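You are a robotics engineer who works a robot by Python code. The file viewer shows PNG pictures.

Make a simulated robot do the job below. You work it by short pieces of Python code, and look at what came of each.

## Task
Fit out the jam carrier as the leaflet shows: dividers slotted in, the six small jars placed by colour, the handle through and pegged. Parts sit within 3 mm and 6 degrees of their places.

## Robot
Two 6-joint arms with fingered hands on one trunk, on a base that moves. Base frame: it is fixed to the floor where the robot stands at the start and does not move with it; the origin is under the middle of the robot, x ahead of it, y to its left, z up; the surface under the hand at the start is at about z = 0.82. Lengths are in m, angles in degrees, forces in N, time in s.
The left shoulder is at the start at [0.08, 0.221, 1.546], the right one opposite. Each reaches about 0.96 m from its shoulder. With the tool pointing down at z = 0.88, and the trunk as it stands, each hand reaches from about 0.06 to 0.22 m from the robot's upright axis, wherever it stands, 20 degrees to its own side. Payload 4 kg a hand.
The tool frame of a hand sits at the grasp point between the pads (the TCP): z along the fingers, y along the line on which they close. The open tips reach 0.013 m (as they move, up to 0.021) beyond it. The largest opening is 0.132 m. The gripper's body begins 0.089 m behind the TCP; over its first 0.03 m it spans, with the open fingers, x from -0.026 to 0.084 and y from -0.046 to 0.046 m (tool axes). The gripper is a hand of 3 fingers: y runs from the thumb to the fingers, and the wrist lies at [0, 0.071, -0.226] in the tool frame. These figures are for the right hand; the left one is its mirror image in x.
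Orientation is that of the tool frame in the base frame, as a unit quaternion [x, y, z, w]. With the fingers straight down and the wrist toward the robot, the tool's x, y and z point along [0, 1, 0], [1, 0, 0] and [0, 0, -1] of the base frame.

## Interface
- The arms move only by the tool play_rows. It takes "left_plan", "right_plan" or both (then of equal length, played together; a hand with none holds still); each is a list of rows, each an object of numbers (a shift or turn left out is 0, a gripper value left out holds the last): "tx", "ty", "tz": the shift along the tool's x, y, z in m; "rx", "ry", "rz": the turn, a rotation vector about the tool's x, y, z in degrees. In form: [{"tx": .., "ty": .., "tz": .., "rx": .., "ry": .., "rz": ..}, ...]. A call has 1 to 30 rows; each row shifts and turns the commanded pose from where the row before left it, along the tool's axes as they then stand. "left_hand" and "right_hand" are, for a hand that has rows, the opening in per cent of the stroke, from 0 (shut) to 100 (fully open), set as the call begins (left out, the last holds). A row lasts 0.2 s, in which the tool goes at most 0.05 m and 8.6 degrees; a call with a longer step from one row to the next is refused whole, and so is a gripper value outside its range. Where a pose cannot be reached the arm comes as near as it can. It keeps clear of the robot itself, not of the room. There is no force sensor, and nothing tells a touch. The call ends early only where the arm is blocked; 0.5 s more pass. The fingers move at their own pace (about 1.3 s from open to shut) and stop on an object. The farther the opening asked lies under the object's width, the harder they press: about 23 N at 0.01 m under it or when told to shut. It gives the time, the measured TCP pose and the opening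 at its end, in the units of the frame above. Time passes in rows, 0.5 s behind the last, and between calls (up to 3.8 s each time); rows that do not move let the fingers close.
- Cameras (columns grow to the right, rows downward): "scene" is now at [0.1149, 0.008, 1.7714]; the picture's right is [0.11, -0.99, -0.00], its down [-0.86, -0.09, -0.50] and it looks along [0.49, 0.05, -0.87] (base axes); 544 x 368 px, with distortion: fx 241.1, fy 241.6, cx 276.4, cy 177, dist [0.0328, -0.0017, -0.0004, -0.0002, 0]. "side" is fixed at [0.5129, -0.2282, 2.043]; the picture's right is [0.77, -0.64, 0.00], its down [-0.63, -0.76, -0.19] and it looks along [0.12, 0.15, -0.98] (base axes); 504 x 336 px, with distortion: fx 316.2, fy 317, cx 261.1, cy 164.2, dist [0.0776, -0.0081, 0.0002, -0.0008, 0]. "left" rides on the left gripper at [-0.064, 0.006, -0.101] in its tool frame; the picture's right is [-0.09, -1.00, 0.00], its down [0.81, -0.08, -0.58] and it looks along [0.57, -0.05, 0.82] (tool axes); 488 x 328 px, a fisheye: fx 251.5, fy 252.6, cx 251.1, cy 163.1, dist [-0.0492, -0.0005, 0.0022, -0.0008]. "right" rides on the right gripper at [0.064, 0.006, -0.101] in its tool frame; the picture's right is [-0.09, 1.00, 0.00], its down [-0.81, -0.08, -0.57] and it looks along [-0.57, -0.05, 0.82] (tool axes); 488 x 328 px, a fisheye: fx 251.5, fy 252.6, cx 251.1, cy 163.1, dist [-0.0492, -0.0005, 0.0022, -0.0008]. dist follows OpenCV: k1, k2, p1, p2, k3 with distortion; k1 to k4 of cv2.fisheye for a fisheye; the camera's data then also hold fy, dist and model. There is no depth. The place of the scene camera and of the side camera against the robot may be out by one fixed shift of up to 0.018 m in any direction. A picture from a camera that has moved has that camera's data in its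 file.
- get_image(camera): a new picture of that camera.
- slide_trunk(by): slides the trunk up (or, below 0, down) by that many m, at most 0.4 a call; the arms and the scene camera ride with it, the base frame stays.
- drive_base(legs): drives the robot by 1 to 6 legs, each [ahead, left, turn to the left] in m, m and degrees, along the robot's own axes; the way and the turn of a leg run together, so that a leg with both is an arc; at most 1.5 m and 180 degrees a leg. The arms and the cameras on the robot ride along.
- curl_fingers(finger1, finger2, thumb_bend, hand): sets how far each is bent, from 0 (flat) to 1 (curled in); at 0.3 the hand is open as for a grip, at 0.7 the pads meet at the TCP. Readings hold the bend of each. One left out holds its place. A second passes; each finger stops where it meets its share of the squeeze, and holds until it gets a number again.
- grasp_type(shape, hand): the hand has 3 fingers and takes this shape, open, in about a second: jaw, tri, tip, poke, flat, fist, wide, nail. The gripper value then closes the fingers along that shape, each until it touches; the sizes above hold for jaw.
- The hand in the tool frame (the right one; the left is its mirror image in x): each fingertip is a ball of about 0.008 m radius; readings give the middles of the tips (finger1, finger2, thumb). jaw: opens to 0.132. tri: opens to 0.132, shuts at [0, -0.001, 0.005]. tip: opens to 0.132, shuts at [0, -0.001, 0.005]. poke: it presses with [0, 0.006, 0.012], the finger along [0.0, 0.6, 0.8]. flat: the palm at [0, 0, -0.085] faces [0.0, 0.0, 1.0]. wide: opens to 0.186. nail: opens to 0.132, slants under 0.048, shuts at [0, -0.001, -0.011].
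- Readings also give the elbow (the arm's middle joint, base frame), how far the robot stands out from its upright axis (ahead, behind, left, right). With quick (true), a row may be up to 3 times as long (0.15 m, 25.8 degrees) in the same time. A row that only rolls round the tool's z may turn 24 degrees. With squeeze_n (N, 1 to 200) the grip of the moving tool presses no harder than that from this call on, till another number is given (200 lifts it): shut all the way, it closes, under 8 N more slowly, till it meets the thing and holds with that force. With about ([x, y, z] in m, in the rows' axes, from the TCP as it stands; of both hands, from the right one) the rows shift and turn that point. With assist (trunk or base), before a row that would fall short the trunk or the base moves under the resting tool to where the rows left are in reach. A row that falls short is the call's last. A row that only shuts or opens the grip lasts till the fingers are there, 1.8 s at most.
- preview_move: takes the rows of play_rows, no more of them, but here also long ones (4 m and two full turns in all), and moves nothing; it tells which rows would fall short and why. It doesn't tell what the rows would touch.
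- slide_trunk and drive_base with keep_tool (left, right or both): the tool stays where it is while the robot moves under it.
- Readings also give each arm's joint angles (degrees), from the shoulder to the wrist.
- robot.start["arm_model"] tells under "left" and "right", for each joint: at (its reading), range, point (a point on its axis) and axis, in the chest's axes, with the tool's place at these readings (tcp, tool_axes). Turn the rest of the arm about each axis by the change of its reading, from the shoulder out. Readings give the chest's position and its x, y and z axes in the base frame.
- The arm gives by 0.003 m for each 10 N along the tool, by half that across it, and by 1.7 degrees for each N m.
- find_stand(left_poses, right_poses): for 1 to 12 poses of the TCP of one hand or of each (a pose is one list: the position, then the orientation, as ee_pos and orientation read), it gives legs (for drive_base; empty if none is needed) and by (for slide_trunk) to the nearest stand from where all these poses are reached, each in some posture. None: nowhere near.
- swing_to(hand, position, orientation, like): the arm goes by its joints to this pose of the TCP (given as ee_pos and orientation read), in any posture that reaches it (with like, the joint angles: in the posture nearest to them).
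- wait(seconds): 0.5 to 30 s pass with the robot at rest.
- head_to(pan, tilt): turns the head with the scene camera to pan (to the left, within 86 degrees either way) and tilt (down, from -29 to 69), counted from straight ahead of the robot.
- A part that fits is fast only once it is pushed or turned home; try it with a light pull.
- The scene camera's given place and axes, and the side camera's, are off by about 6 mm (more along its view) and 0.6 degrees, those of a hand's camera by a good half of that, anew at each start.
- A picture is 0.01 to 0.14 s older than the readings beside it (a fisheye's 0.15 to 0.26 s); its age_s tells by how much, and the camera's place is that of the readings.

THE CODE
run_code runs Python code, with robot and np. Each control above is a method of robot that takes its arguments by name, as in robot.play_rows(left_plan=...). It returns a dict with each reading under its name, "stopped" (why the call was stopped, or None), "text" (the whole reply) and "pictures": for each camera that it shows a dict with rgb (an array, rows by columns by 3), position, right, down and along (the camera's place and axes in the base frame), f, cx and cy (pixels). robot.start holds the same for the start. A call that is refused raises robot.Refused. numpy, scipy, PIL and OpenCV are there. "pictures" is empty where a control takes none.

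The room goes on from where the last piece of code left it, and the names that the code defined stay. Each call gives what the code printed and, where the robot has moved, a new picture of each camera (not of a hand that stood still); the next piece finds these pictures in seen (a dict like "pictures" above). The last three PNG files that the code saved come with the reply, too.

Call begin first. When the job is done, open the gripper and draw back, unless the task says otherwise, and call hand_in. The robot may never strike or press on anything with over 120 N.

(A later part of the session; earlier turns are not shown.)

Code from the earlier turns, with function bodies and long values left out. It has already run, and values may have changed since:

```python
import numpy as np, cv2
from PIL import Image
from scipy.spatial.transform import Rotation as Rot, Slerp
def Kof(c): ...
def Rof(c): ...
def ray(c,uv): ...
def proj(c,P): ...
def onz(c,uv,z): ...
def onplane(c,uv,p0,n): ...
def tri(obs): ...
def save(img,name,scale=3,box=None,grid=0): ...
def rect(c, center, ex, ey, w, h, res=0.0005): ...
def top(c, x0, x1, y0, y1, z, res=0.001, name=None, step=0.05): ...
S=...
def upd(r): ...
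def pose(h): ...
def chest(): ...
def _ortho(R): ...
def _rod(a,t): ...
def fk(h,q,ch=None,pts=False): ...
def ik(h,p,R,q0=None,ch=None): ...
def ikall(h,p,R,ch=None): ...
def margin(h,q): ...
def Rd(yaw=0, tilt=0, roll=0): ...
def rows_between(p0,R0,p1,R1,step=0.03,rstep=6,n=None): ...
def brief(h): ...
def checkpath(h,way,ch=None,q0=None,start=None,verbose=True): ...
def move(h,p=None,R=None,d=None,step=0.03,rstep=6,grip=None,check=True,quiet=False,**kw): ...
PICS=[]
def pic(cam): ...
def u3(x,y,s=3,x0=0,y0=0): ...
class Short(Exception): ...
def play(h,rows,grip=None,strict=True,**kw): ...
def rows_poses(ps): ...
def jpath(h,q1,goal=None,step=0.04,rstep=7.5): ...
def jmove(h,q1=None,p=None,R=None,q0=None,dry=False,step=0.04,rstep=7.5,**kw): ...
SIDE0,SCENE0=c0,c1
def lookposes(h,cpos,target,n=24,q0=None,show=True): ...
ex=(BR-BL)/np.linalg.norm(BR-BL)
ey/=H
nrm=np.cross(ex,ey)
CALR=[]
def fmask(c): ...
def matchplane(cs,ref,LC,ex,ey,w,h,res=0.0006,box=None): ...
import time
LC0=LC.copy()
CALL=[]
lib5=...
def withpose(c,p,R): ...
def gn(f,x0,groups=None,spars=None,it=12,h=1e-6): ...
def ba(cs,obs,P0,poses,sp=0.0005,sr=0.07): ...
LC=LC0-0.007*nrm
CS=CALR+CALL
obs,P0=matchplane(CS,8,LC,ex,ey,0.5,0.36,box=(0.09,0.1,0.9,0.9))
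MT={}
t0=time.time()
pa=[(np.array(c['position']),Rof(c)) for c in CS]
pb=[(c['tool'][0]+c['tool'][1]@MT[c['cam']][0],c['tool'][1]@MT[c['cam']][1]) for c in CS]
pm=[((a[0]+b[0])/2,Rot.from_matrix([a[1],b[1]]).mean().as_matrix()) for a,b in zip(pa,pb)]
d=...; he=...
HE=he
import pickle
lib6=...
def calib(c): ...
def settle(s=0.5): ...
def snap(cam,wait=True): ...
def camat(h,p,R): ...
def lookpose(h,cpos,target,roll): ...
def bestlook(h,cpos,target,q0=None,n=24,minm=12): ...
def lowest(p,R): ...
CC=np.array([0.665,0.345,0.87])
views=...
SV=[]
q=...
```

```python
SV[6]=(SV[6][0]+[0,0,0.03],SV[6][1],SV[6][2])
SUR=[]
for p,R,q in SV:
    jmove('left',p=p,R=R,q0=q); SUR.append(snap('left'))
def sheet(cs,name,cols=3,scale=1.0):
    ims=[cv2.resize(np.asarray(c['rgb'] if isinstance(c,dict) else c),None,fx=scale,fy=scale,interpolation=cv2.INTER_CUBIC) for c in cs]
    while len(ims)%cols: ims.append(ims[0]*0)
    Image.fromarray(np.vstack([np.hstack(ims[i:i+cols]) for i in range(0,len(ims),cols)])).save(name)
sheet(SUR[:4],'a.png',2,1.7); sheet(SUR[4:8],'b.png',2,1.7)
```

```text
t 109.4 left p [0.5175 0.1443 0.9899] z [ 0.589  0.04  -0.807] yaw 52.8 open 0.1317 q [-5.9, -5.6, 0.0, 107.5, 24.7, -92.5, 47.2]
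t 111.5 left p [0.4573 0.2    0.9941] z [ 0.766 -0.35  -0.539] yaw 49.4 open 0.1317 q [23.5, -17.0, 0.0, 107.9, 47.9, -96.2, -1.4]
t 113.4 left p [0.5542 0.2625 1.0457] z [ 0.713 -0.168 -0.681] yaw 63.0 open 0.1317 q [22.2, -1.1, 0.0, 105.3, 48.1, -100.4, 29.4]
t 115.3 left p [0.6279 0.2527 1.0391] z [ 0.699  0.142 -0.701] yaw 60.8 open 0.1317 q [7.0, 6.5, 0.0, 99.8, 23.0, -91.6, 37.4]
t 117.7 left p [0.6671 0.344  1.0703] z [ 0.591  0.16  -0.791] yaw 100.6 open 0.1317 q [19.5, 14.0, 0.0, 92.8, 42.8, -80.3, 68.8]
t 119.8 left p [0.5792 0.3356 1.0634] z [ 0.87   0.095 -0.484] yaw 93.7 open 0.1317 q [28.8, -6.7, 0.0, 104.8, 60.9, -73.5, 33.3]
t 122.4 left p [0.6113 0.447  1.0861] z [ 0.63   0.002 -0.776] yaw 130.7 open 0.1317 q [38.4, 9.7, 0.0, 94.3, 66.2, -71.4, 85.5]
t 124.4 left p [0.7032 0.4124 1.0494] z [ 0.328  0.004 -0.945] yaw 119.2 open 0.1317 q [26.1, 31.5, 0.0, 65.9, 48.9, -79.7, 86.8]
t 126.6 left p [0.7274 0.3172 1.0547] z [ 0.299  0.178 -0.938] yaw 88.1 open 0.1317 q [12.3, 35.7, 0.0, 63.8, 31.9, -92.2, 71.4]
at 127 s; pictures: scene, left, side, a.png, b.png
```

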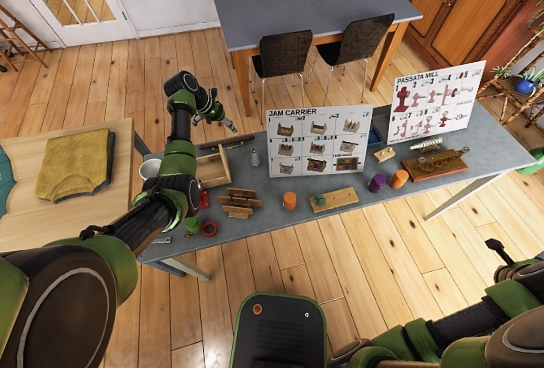

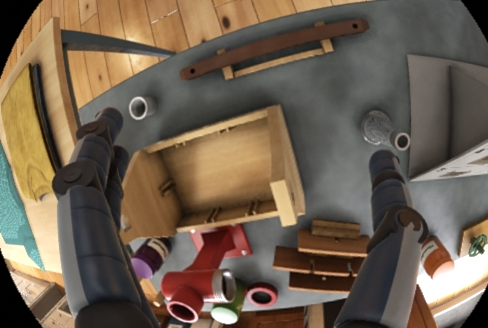

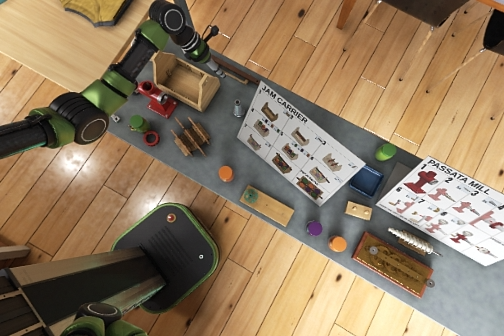

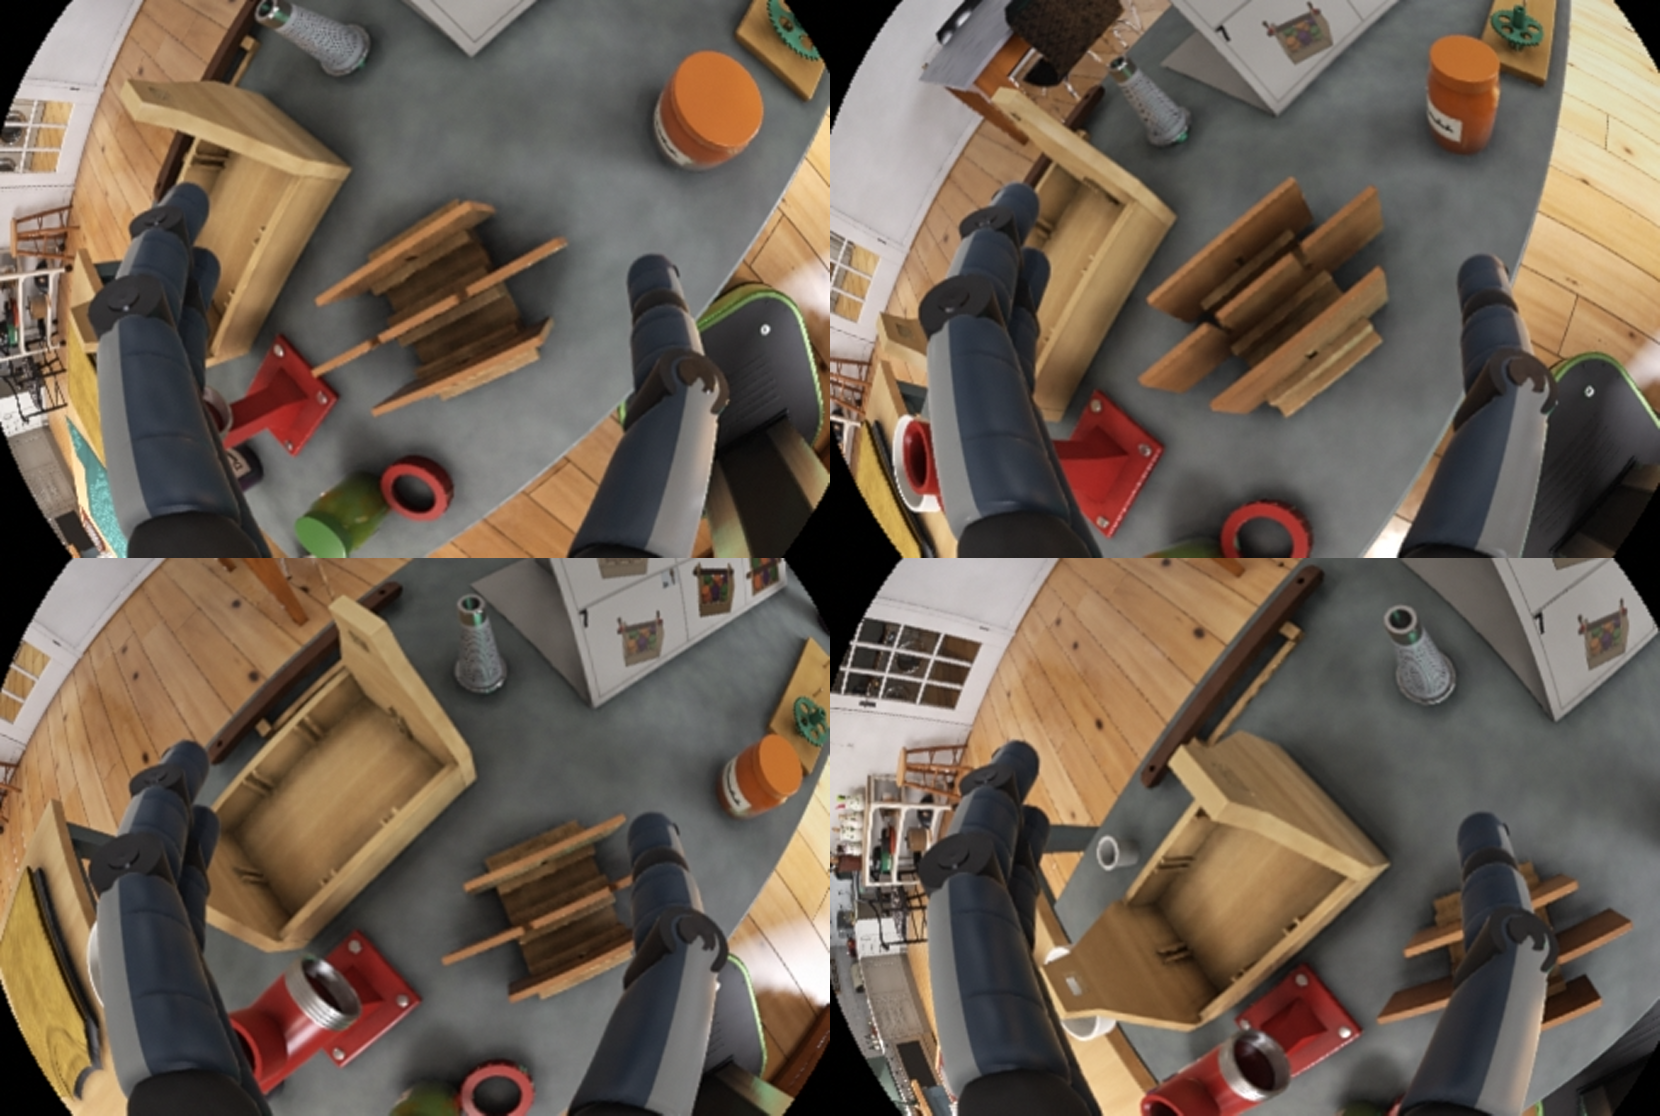

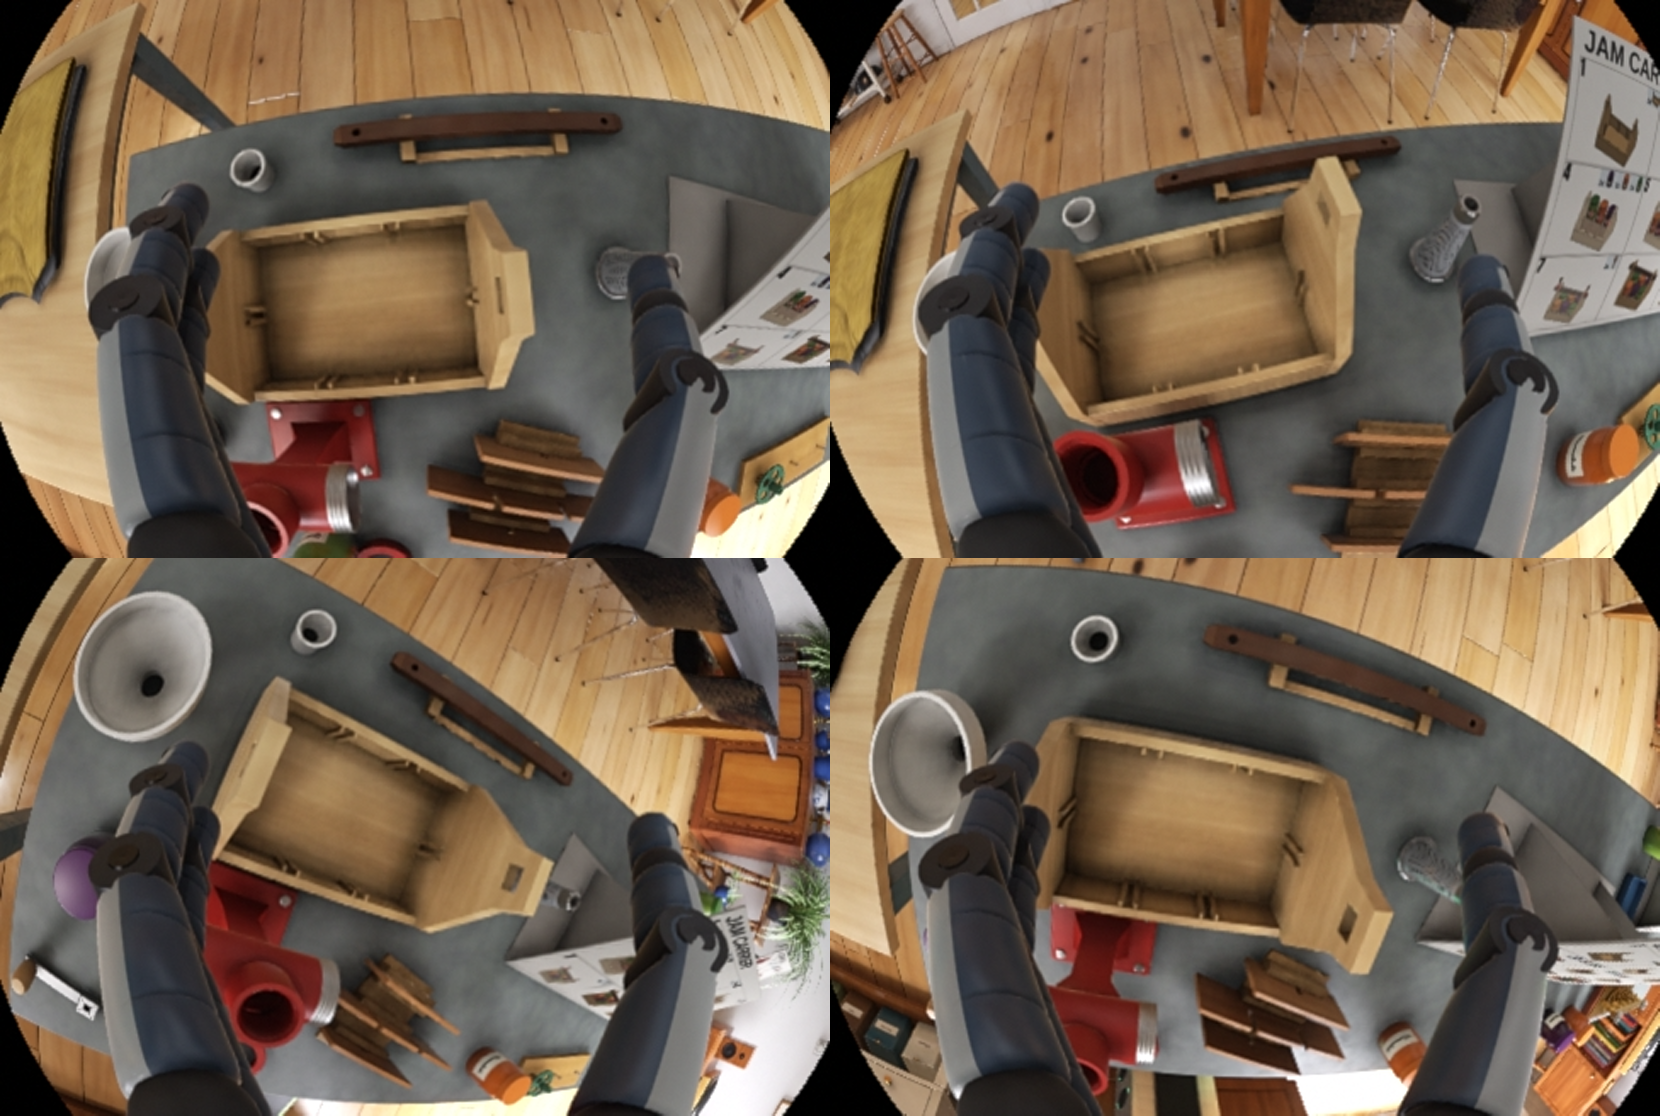

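```python
save(SUR[5],'a.png',6,(110,75,340,260),10)
save(SUR[7],'b.png',6,(110,80,340,255),10)
save(SUR[6],'c.png',6,(110,60,340,230),10)
```

```text
at 127 s; pictures: a.png, b.png, c.png
```

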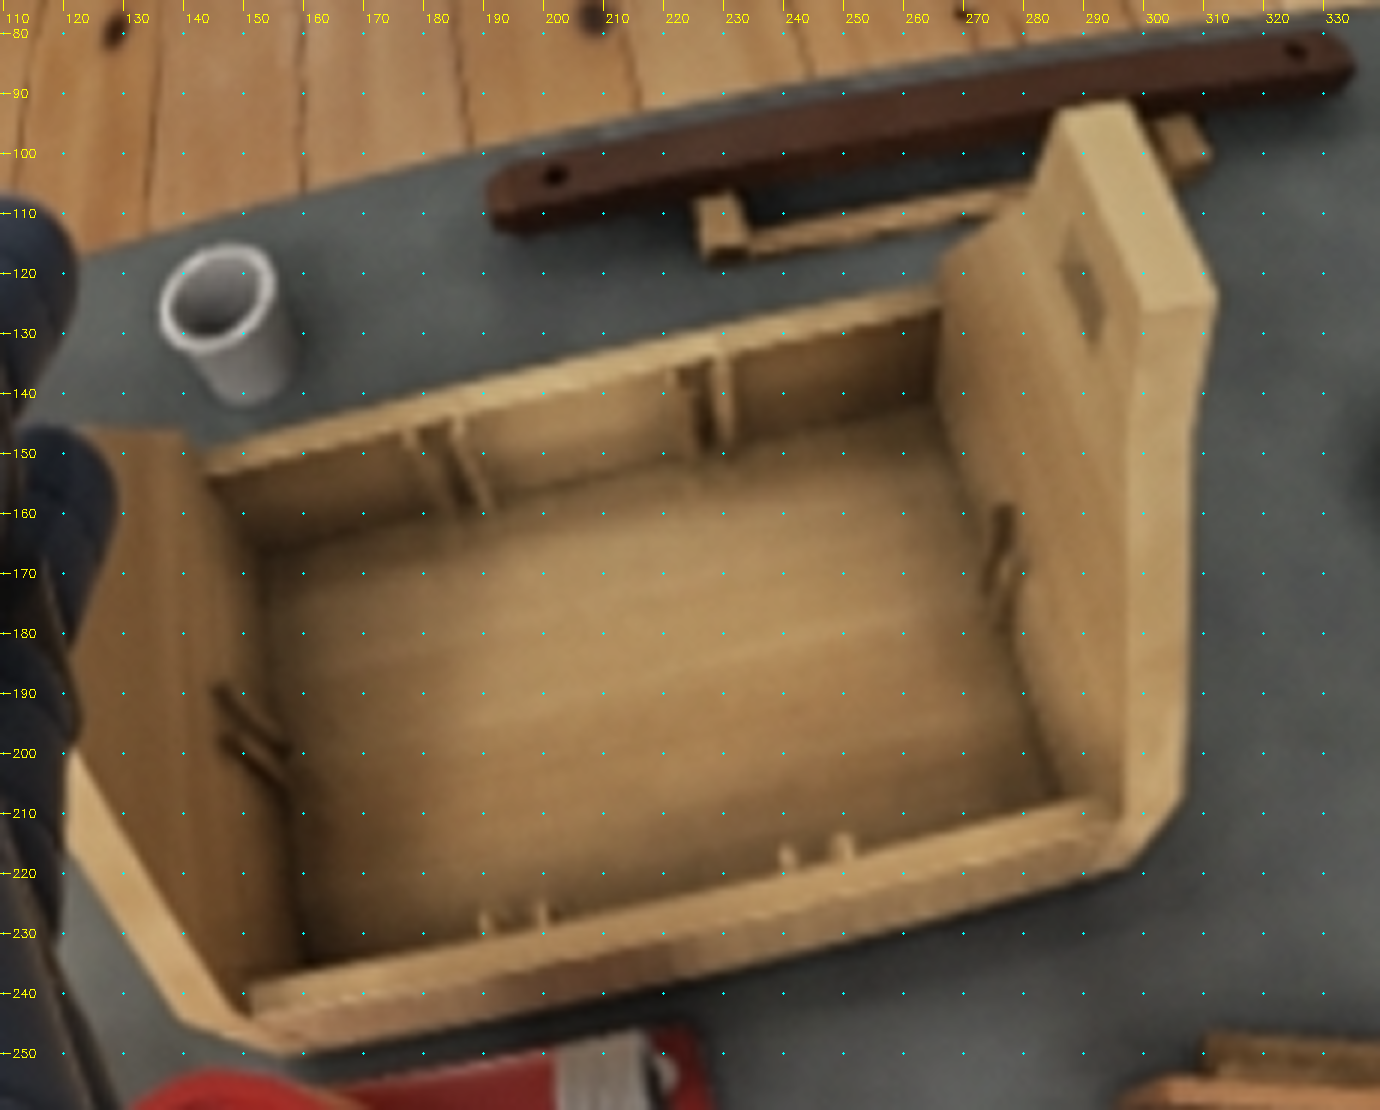

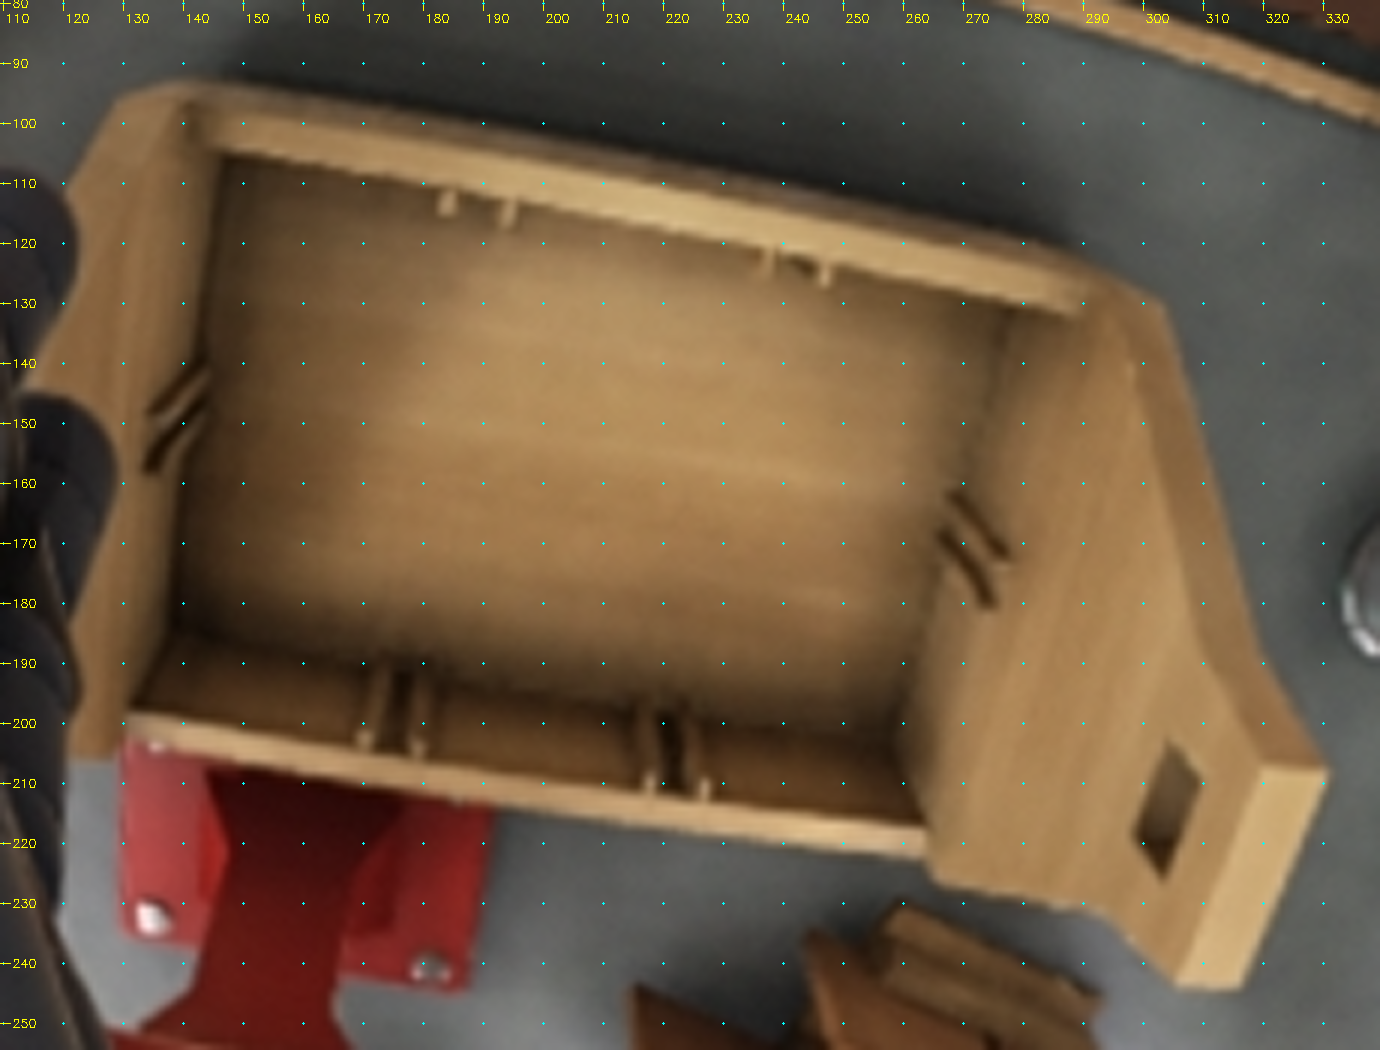

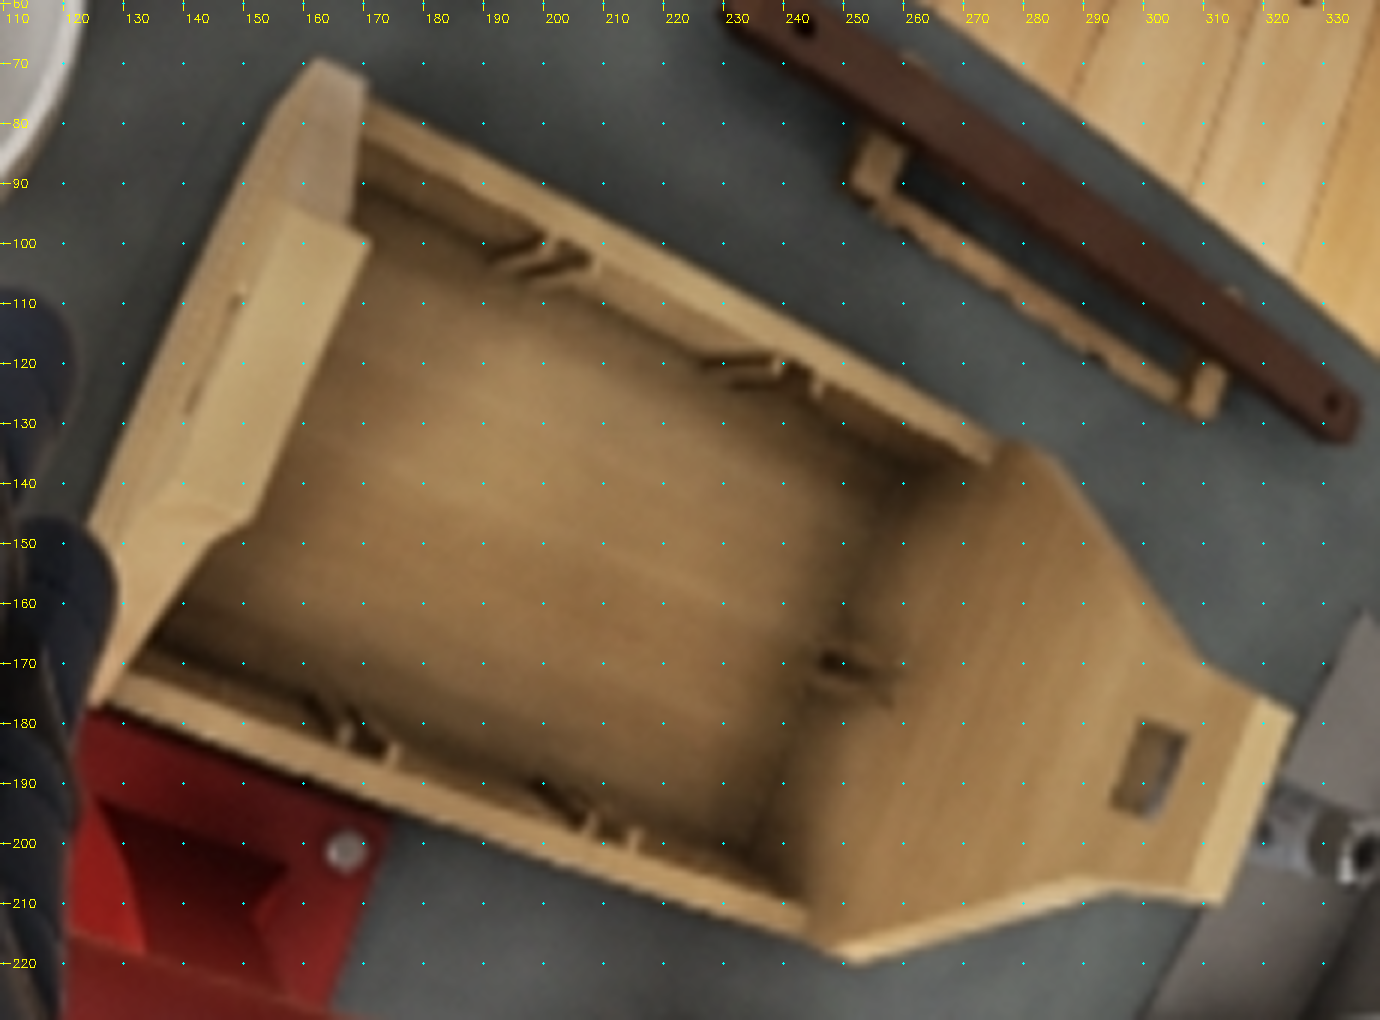

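```python
A=lambda x,y:(SUR[5],u3(x,y,6,110,75)); B=lambda x,y:(SUR[7],u3(x,y,6,110,80)); C=lambda x,y:(SUR[6],u3(x,y,6,110,60))
pts={'R top far in':[A(1059,107),B(1262,764),C(1259,699)],
'R top far out':[A(1128,100),B(1329,769),C(1296,715)],
'R top near in':[A(1143,310),B(1176,984),C(1192,900)],
'R top near out':[A(1217,294),B(1240,988),C(1224,905)],
'far wall R in top':[A(938,306),B(1080,316),C(990,465)],
'far wall L in top':[A(212,478),B(200,148)],
'near wall R in top':[A(1090,795),B(927,829),C(806,907)],
'near wall L in top':[A(250,984),B(137,712)],
'hole far top':[B(1203,766),C(1187,735)],'hole far bot':[B(1170,738),C(1141,716)],'hole near top':[B(1165,880),C(1148,823)],'hole near bot':[B(1133,836),C(1111,803)],
'rib f1':[A(410,437),B(447,205),C(551,246)],'rib f2':[A(459,425),B(508,214),C(594,267)],'rib f3':[A(673,377),B(769,262),C(777,368)],'rib f4':[A(720,366),B(825,274),C(817,390)],
'rib n1':[A(487,921),B(364,740),C(346,737)],'rib n2':[A(543,911),B(418,747),C(392,753)],'rib n3':[A(788,855),B(650,783),C(590,826)],'rib n4':[A(843,842),B(704,789),C(634,841)],
'shoulder R near out':[A(1184,797),C(862,964)],'handle hole R':[A(1296,51),C(1332,402)],'handle hole L':[A(556,176),C(806,26)]}
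TP={}
for k,v in pts.items():
    P_,e=tri(v); TP[k]=P_; print(k,P_,np.round(e,1))
```

```text
R top far in [0.6883 0.312  0.9891] [0.4 0.6 0.3]
R top far out [0.6929 0.3007 0.9886] [0.7 0.6 0.2]
R top near in [0.6509 0.2976 0.9897] [1.6 1.1 1.2]
R top near out [0.6554 0.2869 0.9892] [0.9 0.8 0. ]
far wall R in top [0.726  0.3278 0.8755] [0.8 0.8 0.1]
far wall L in top [0.6622 0.494  0.8734] [0.4 0.5]
near wall R in top [0.6126 0.2863 0.8746] [1.2 1.2 0.2]
near wall L in top [0.5489 0.4529 0.8744] [0.9 0.8]
hole far top [0.6797 0.3055 0.9704] [0.4 0.3]
hole far bot [0.679  0.308  0.9598] [0.8 0.7]
hole near top [0.6607 0.2995 0.9716] [0.8 0.6]
hole near bot [0.6613 0.3016 0.9606] [0.4 0.3]
rib f1 [0.6776 0.4456 0.8747] [0.5 0.4 0.2]
rib f2 [0.6821 0.4349 0.8739] [0.3 0.5 0.1]
rib f3 [0.7002 0.3869 0.8733] [0.6 0.8 0.4]
rib f4 [0.704  0.3762 0.874 ] [0.7 0.8 0.5]
rib n1 [0.5708 0.4052 0.8748] [0.2 0.1 0.1]
rib n2 [0.5749 0.3943 0.8737] [0.2 0.2 0.1]
rib n3 [0.5927 0.3467 0.8743] [0.3 0.4 0.2]
rib n4 [0.597  0.3357 0.8743] [0.6 0.6 0.3]
shoulder R near out [0.6101 0.2698 0.8852] [0.3 0.3]
handle hole R [0.8565 0.2262 0.8465] [0.2 0.1]
handle hole L [0.7773 0.437  0.8474] [0.3 0.3]
at 127 s; pictures: none, as the robot has not moved
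```

```python
lib7=r'''
from scipy.spatial import ConvexHull
from scipy.ndimage import map_coordinates, gaussian_filter
def boxv(x0,x1,y0,y1,z0,z1): return np.array([[x,y,z] for x in(x0,x1) for y in(y0,y1) for z in(z0,z1)],float)
def boxe(x0,x1,y0,y1,z0,z1):
    v=boxv(x0,x1,y0,y1,z0,z1); return [(v[i],v[j]) for i in range(8) for j in range(i+1,8) if bin(i^j).count('1')==1]
def Rz(a): return Rot.from_euler('z',a,degrees=True).as_matrix()
def hidden(cp,P,solids,eps=0.0004):
    hid=np.zeros(len(P),bool); D=P-cp
    for v in solids:
        eq=np.unique(ConvexHull(v).equations.round(7),axis=0); n=eq[:,:3]; d=eq[:,3]+eps
        a=(n@cp+d)[None,:]; b=D@n.T
        with np.errstate(divide='ignore',invalid='ignore'): t=-a/b
        t0=np.where(b<0,t,-np.inf).max(1); t1=np.where(b>0,t,np.inf).min(1)
        hid|=(np.maximum(t0,0)<np.minimum(t1,1))
    return hid
def samples(c,E,solids,spacing=3,mask=None,endpad=1.5):
    I=[];T=[]
    for k,(a,b) in enumerate(E):
        L=np.linalg.norm(np.diff(proj(c,np.array([a,(a+b)/2,b])),axis=0),axis=1).sum()
        if L<2*endpad+0.5 or L>3000: continue
        n=max(1,int((L-2*endpad)/spacing)); t=(endpad+(np.arange(n)+.5)*(L-2*endpad)/n)/L
        I+= [k]*n; T+=list(t)
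    I=np.array(I,int);T=np.array(T); E=np.array(E)
    if len(I)==0: return I,T
    P=E[I,0]*(1-T[:,None])+E[I,1]*T[:,None]; uv=proj(c,P); H,W=c['rgb'].shape[:2]
    ok=(uv[:,0]>4)&(uv[:,0]<W-5)&(uv[:,1]>4)&(uv[:,1]<H-5)&~hidden(np.array(c['position']),P,solids)&(((P-c['position'])@np.array(c['along']))>0)
    if c['model']=='fisheye': ok&=np.hypot(uv[:,0]-c['cx'],uv[:,1]-c['cy'])<235
    m=c.get('mask',mask)
    if m is not None: ok[ok]&=m[uv[ok,1].round().astype(int),uv[ok,0].round().astype(int)]>0
    return I[ok],T[ok]
def measure(c,E,I,T,w=2.5,thr=2.5):
    E=np.array(E); P=E[I,0]*(1-T[:,None])+E[I,1]*T[:,None]; uv=proj(c,P)
    t=proj(c,P+(E[I,1]-E[I,0])*1e-3)-uv; t/=np.linalg.norm(t,axis=1,keepdims=True); n=np.c_[-t[:,1],t[:,0]]
    s=np.arange(-w-1,w+1.01,0.25); im=np.asarray(c['rgb']).astype(np.float32)
    if 'spl' not in c:
        from scipy.ndimage import spline_filter
        c['spl']=[spline_filter(gaussian_filter(im[...,k],0.5),3) for k in range(3)]
    prof=np.zeros((len(I),len(s),3))
    for o in(-1,0,1):
        q=uv[:,None]+n[:,None]*s[None,:,None]+t[:,None]*o
        for k in range(3): prof[...,k]+=map_coordinates(c['spl'][k],[q[...,1],q[...,0]],order=3,prefilter=False,mode='nearest')/3
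    g=np.linalg.norm(prof[:,4:]-prof[:,:-4],axis=2)/np.sqrt(3); s=s[2:-2]
    pk=(g[:,1:-1]>=g[:,:-2])&(g[:,1:-1]>g[:,2:])
    sc=np.where(pk,np.sqrt(g[:,1:-1])*np.exp(-0.5*(s[1:-1]/(w*0.7))**2),0); j=sc.argmax(1)+1; r=np.arange(len(I))
    gm=g[r,j]; den=g[r,j-1]-2*gm+g[r,j+1]; off=s[j]+0.25*0.5*(g[r,j-1]-g[r,j+1])/np.where(np.abs(den)<1e-9,-1,den)
    ok=(sc.max(1)>0)&(gm>thr)
    return ok,uv+n*off[:,None],n,np.clip(gm/10,0.2,1)
def efit(model,par,free,cs,ws=(4,2.5,1.5,1.5),prior=None,camfree=(0.00035,0.04),verbose=True,thr=2.5,spacing=3,sig=0.35):
    # model(par,c)->(edges,solids) in the base frame; angles in deg
    par=dict(par); n=len(cs); nf=len(free); nc=6*n if camfree else 0
    sc=np.array([1000. if k.startswith(('yaw','r_')) else 1. for k in free])
    x=np.r_[np.array([par[k] for k in free])/sc,np.zeros(nc)]
    def up(x):
        p=dict(par); p.update({k:float(v) for k,v in zip(free,x[:nf]*sc)})
        if not camfree: return p,cs
        return p,[withpose(c,np.array(c['position'])+x[nf+6*i:][:3],Rot.from_rotvec(x[nf+6*i+3:][:3]).as_matrix()@Rof(c)) for i,c in enumerate(cs)]
    for w in ws:
        p,cc=up(x); D=[]
        for i,c in enumerate(cc):
            E,So=model(p,cs[i]); I,T=samples(c,E,So,spacing)
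            if len(I)==0: D.append(None); continue
            ok,q,nn,wt=measure(c,E,I,T,w,thr); cs[i]['spl']=c['spl']; D.append((I[ok],T[ok],q[ok],nn[ok],wt[ok]))
        def res(x):
            p,cc=up(x); out=[]; E=None
            for i,c in enumerate(cc):
                if D[i] is None or len(D[i][0])==0: continue
                if E is None or getattr(model,'percam',False): E=np.array(model(p,cs[i])[0])
                I,T,q,nn,wt=D[i]; P=E[I,0]*(1-T[:,None])+E[I,1]*T[:,None]
                out.append(((proj(c,P)-q)*nn).sum(1))
            return np.concatenate(out),p
        W=np.concatenate([d[4] for d in D if d is not None])
        def f(x):
            r,p=res(x); k=max(0.35,w/5); r=np.sign(r)*k*np.sqrt(np.log1p((r/k)**2))*W/sig/2
            o=[r]
            if camfree: o.append((x[nf:].reshape(-1,6)/np.r_[[camfree[0]]*3,[np.radians(camfree[1])]*3]).ravel())
            if prior: o.append([(p[k]-m)/s for k,(m,s) in prior.items()])
            return np.concatenate(o)
        x,A=gn(f,x,it=6)
    p,cc=up(x); r,_=res(x); sd=np.sqrt(np.diag(np.linalg.inv(A+1e-3*np.eye(len(A)))))[:nf]*sc
    if verbose: print('n',len(r),'med px %.2f'%np.median(np.abs(r)),' '.join('%s=%.4f(%.4f)'%(k,p[k],s) if c_==1 else '%s=%.2f(%.2f)'%(k,p[k],s) for k,s,c_ in zip(free,sd,sc)))
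    return p,cc
def overlay(c,E,solids=(),scale=4,box=None,name=None,col=(0,255,255),pad=12,size=None,spacing=1.5):
    I,T=samples(dict(c,mask=None),E,solids,spacing,endpad=0); E=np.array(E)
    uv=proj(c,E[I,0]*(1-T[:,None])+E[I,1]*T[:,None]); H,W=c['rgb'].shape[:2]
    if box is None: box=(max(0,int(uv[:,0].min()-pad)),max(0,int(uv[:,1].min()-pad)),min(W,int(uv[:,0].max()+pad)),min(H,int(uv[:,1].max()+pad)))
    if size: scale=min(size[0]/(box[2]-box[0]),size[1]/(box[3]-box[1]))*0.999
    a=save(c,None,scale,box)
    for u,v in uv: cv2.circle(a,(int(round(((u-box[0]+.5)*scale-.5)*8)),int(round(((v-box[1]+.5)*scale-.5)*8))),5,col,-1,cv2.LINE_AA,3)
    if size:
        b=np.zeros((size[1],size[0],3),np.uint8); b[:a.shape[0],:a.shape[1]]=a[:size[1],:size[0]]; a=b
    if name: Image.fromarray(a).save(name)
    return a
def sheet(cs,name,cols=2,scale=1.0):
    ims=[np.asarray(c['rgb'] if isinstance(c,dict) else c) for c in cs]
    if scale!=1: ims=[cv2.resize(a,None,fx=scale,fy=scale,interpolation=cv2.INTER_CUBIC) for a in ims]
    while len(ims)%cols: ims.append(ims[0]*0)
    Image.fromarray(np.vstack([np.hstack(ims[i:i+cols]) for i in range(0,len(ims),cols)])).save(name)
def xf(E,So,R,t): return [(R@a+t,R@b+t) for a,b in E],[v@R.T+t for v in So]
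def carrier_local(p,ribs=True):
    # x: to the right (long axis), y: away from the robot, z absolute
    L,W,te,tw,zt,zw,zs,zn,wn,ztop=[p[k] for k in('L','W','te','tw','zt','zw','zs','zn','wn','ztop')]
    E=[];So=[]; Wo=W+tw; A=np.array
    for s in(-1,1):
        poly=[(-Wo,zt),(-Wo,zs),(-wn,zn),(-wn,ztop),(wn,ztop),(wn,zn),(Wo,zs),(Wo,zt)]
        for u in(s*L,s*(L+te)):
            for i in range(7):
                a,b=poly[i],poly[i+1]
                if u==s*L and i in(0,6): continue
                E.append((A([u,*a]),A([u,*b])))
            hw,h0,h1=p['hw'],p['h0'],p['h1']; hp=[(-hw,h0),(hw,h0),(hw,h1),(-hw,h1)]
            for i in range(4): E.append((A([u,*hp[i]]),A([u,*hp[(i+1)%4]])))
        E.append((A([s*(L+te),-Wo,zt]),A([s*(L+te),Wo,zt])))
        for a in poly[1:7]: E.append((A([s*L,*a]),A([s*(L+te),*a])))
        So.append(A([[u,*a] for u in(s*L,s*(L+te)) for a in [poly[i] for i in(0,1,2,5,6,7)]]))
        So.append(boxv(s*L,s*(L+te),-wn,wn,zn-0.002,ztop))
        for v in(s*W,s*Wo): E.append((A([-L,v,zw]),A([L,v,zw])))
        E.append((A([-L-te,s*Wo,zt]),A([L+te,s*Wo,zt])))
        So.append(boxv(-L,L,s*W,s*Wo,zt,zw))
    if ribs:
        g,rt,rd,zf,zr=p['g'],p['rt'],p['rd'],p['zf'],p['zr']
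        for s in(-1,1):
            for k in(-1,1):
                bs=[(s*L,s*(L-rd),k*g,k*(g+rt),zf,zr)]+[(m*p['px']+k*g,m*p['px']+k*(g+rt),s*W,s*(W-rd),zf,zr) for m in(-1,1)]
                for b in bs:
                    So.append(boxv(*b)); E+=[e for e in boxe(*b) if max(e[0][2],e[1][2])>zf+1e-6]
    return E,So
def CR(p): return Rz(p['yaw']-90)
def carrier(p,c=None): return xf(*carrier_local(p),CR(p),np.array([p['x'],p['y'],0]))
def carrier0(p,c=None): return xf(*carrier_local(p,False),CR(p),np.array([p['x'],p['y'],0]))
'''
open('lib7.py','w').write(lib7); exec(lib7)
for c in SUR: c['mask']=fmask(c)
ctr=np.mean([TP[k] for k in TP if k.startswith('rib')],0); dv=np.mean([TP['rib f%d'%i]-TP['rib n%d'%i] for i in range(1,5)],0)
CP=dict(x=ctr[0],y=ctr[1],yaw=np.degrees(np.arctan2(dv[1],dv[0])),L=0.091,W=0.060,te=0.012,tw=0.008,zt=0.82,zw=0.8745,zs=0.885,zn=0.955,wn=0.02,ztop=0.989,hw=0.01,h0=0.958,h1=0.971,g=0.004,rt=0.003,rd=0.005,zf=0.828,zr=0.874,px=0.0315)
print(CP)
t0=time.time()
CP,cc=efit(carrier0,CP,['x','y','yaw','L','W','te','tw','zt','zw','zs','zn','wn','ztop','hw','h0','h1'],SUR)
print(time.time()-t0)
sheet([overlay(cc[i],*carrier(CP),size=(800,600)) for i in(2,4,6,7)],'a.png')
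```

```text
{'x': np.float64(0.6374027500050903), 'y': np.float64(0.39066779374669686), 'yaw': np.float64(20.693273569091705), 'L': 0.091, 'W': 0.06, 'te': 0.012, 'tw': 0.008, 'zt': 0.82, 'zw': 0.8745, 'zs': 0.885, 'zn': 0.955, 'wn': 0.02, 'ztop': 0.989, 'hw': 0.01, 'h0': 0.958, 'h1': 0.971, 'g': 0.004, 'rt': 0.003, 'rd': 0.005, 'zf': 0.828, 'zr': 0.874, 'px': 0.0315}
n 2314 med px 0.15 x=0.6380(0.0002) y=0.3906(0.0002) yaw=20.72(0.03) L=0.0916(0.0001) W=0.0603(0.0001) te=0.0120(0.0001) tw=0.0079(0.0001) zt=0.8257(0.0007) zw=0.8740(0.0003) zs=0.8842(0.0005) zn=0.9676(0.0005) wn=0.0209(0.0002) ztop=0.9885(0.0003) hw=0.0096(0.0003) h0=0.9591(0.0005) h1=0.9742(0.0005)
10.888379335403442
at 127 s; pictures: a.png
```

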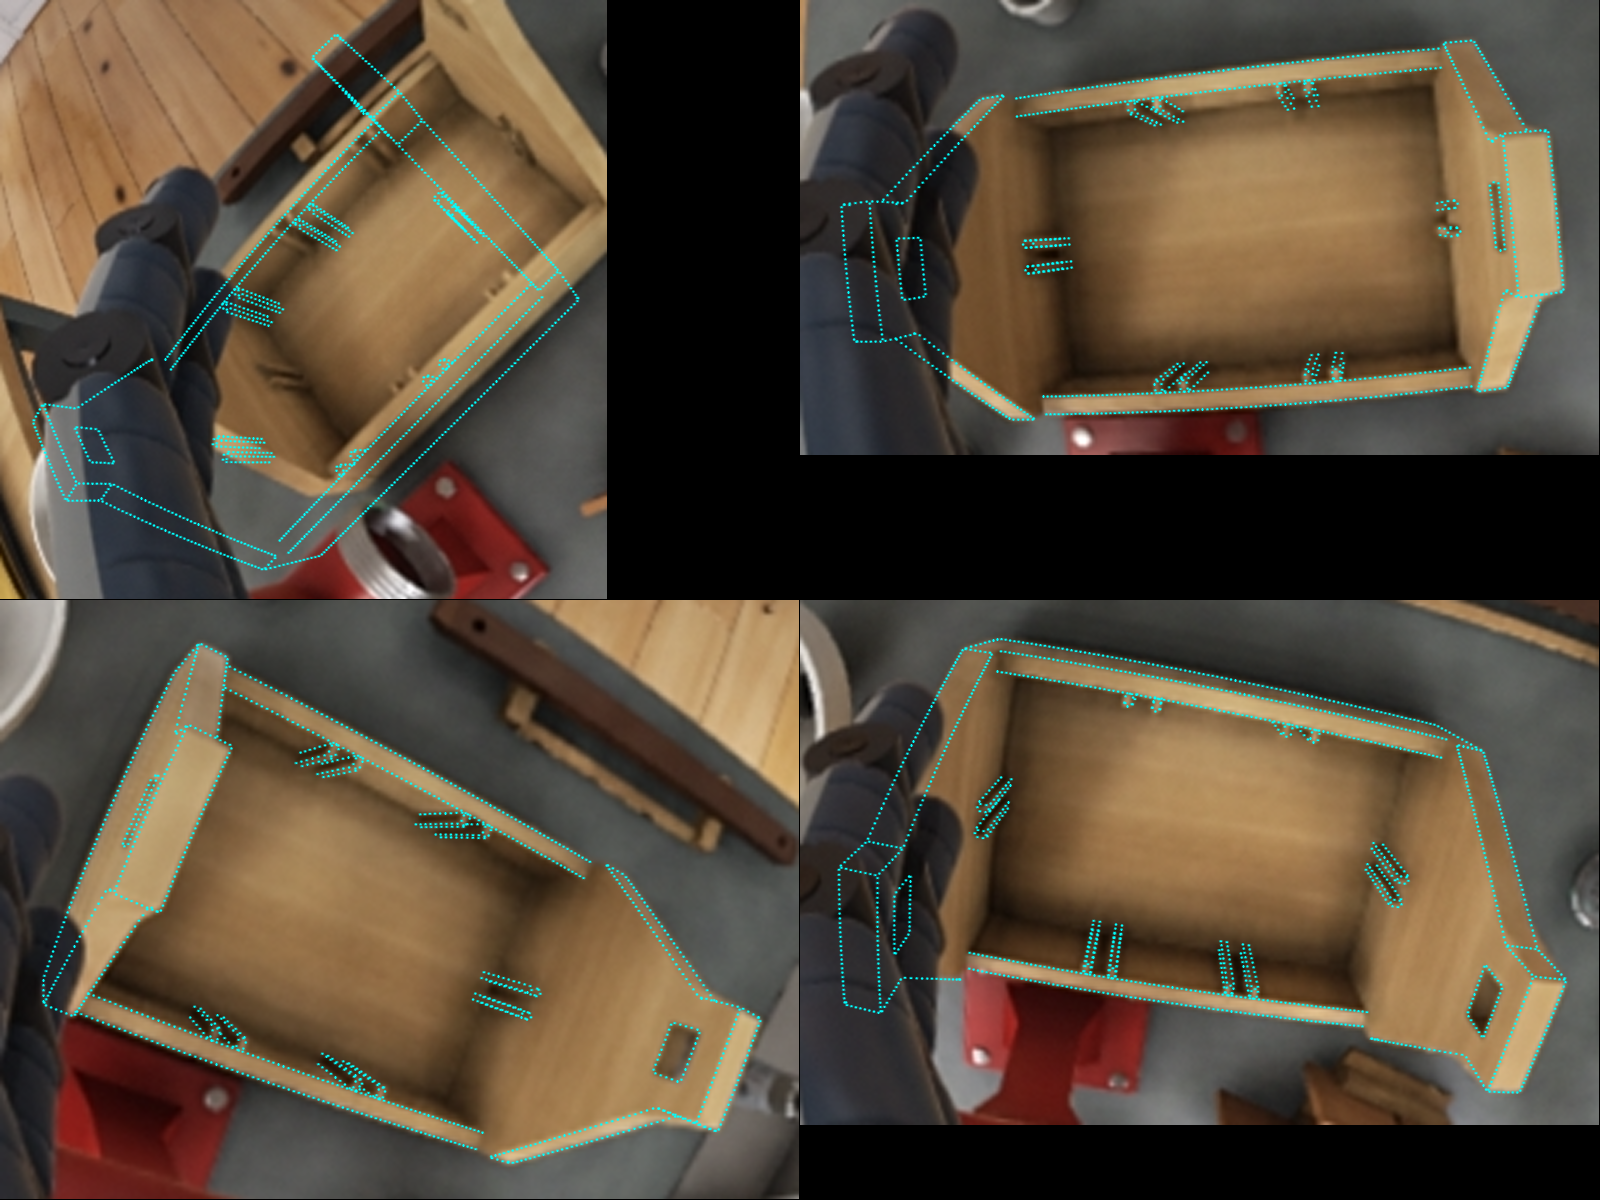

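```python
c=snap('side'); c2=snap('scene')
sheet([save(SIDE0,None,5,(100,20,260,170)),save(c,None,5,(100,20,260,170))],'a.png')
sheet([overlay(SUR[i],*carrier(CP),size=(540,400),box=(0,0,488,328)) for i in range(9)],'b.png',3)
for s in SUR: print(s['raw']['position'],s['position'],s['raw']['age_s'],s['S']['t'])
```

```text
[0.5005 0.0989 1.0987] [0.5022 0.0982 1.097 ] 0.193 109.9
[0.3993 0.1984 1.0972] [0.4011 0.1967 1.0969] 0.217 112.0
[0.5211 0.2533 1.1598] [0.5238 0.2523 1.158 ] 0.208 113.9
[0.5971 0.1995 1.1415] [0.5997 0.1987 1.1401] 0.199 115.8
[0.6578 0.3392 1.1886] [0.6598 0.34   1.1876] 0.221 118.2
[0.52   0.3284 1.1687] [0.5239 0.3286 1.1683] 0.195 120.3
[0.5764 0.4999 1.1882] [0.5794 0.4997 1.187 ] 0.199 122.9
[0.7212 0.4494 1.1621] [0.7227 0.4492 1.1595] 0.189 124.9
[0.76   0.3004 1.1701] [0.7612 0.3001 1.1672] 0.212 127.1
at 128 s; pictures: scene, side, a.png, b.png
```

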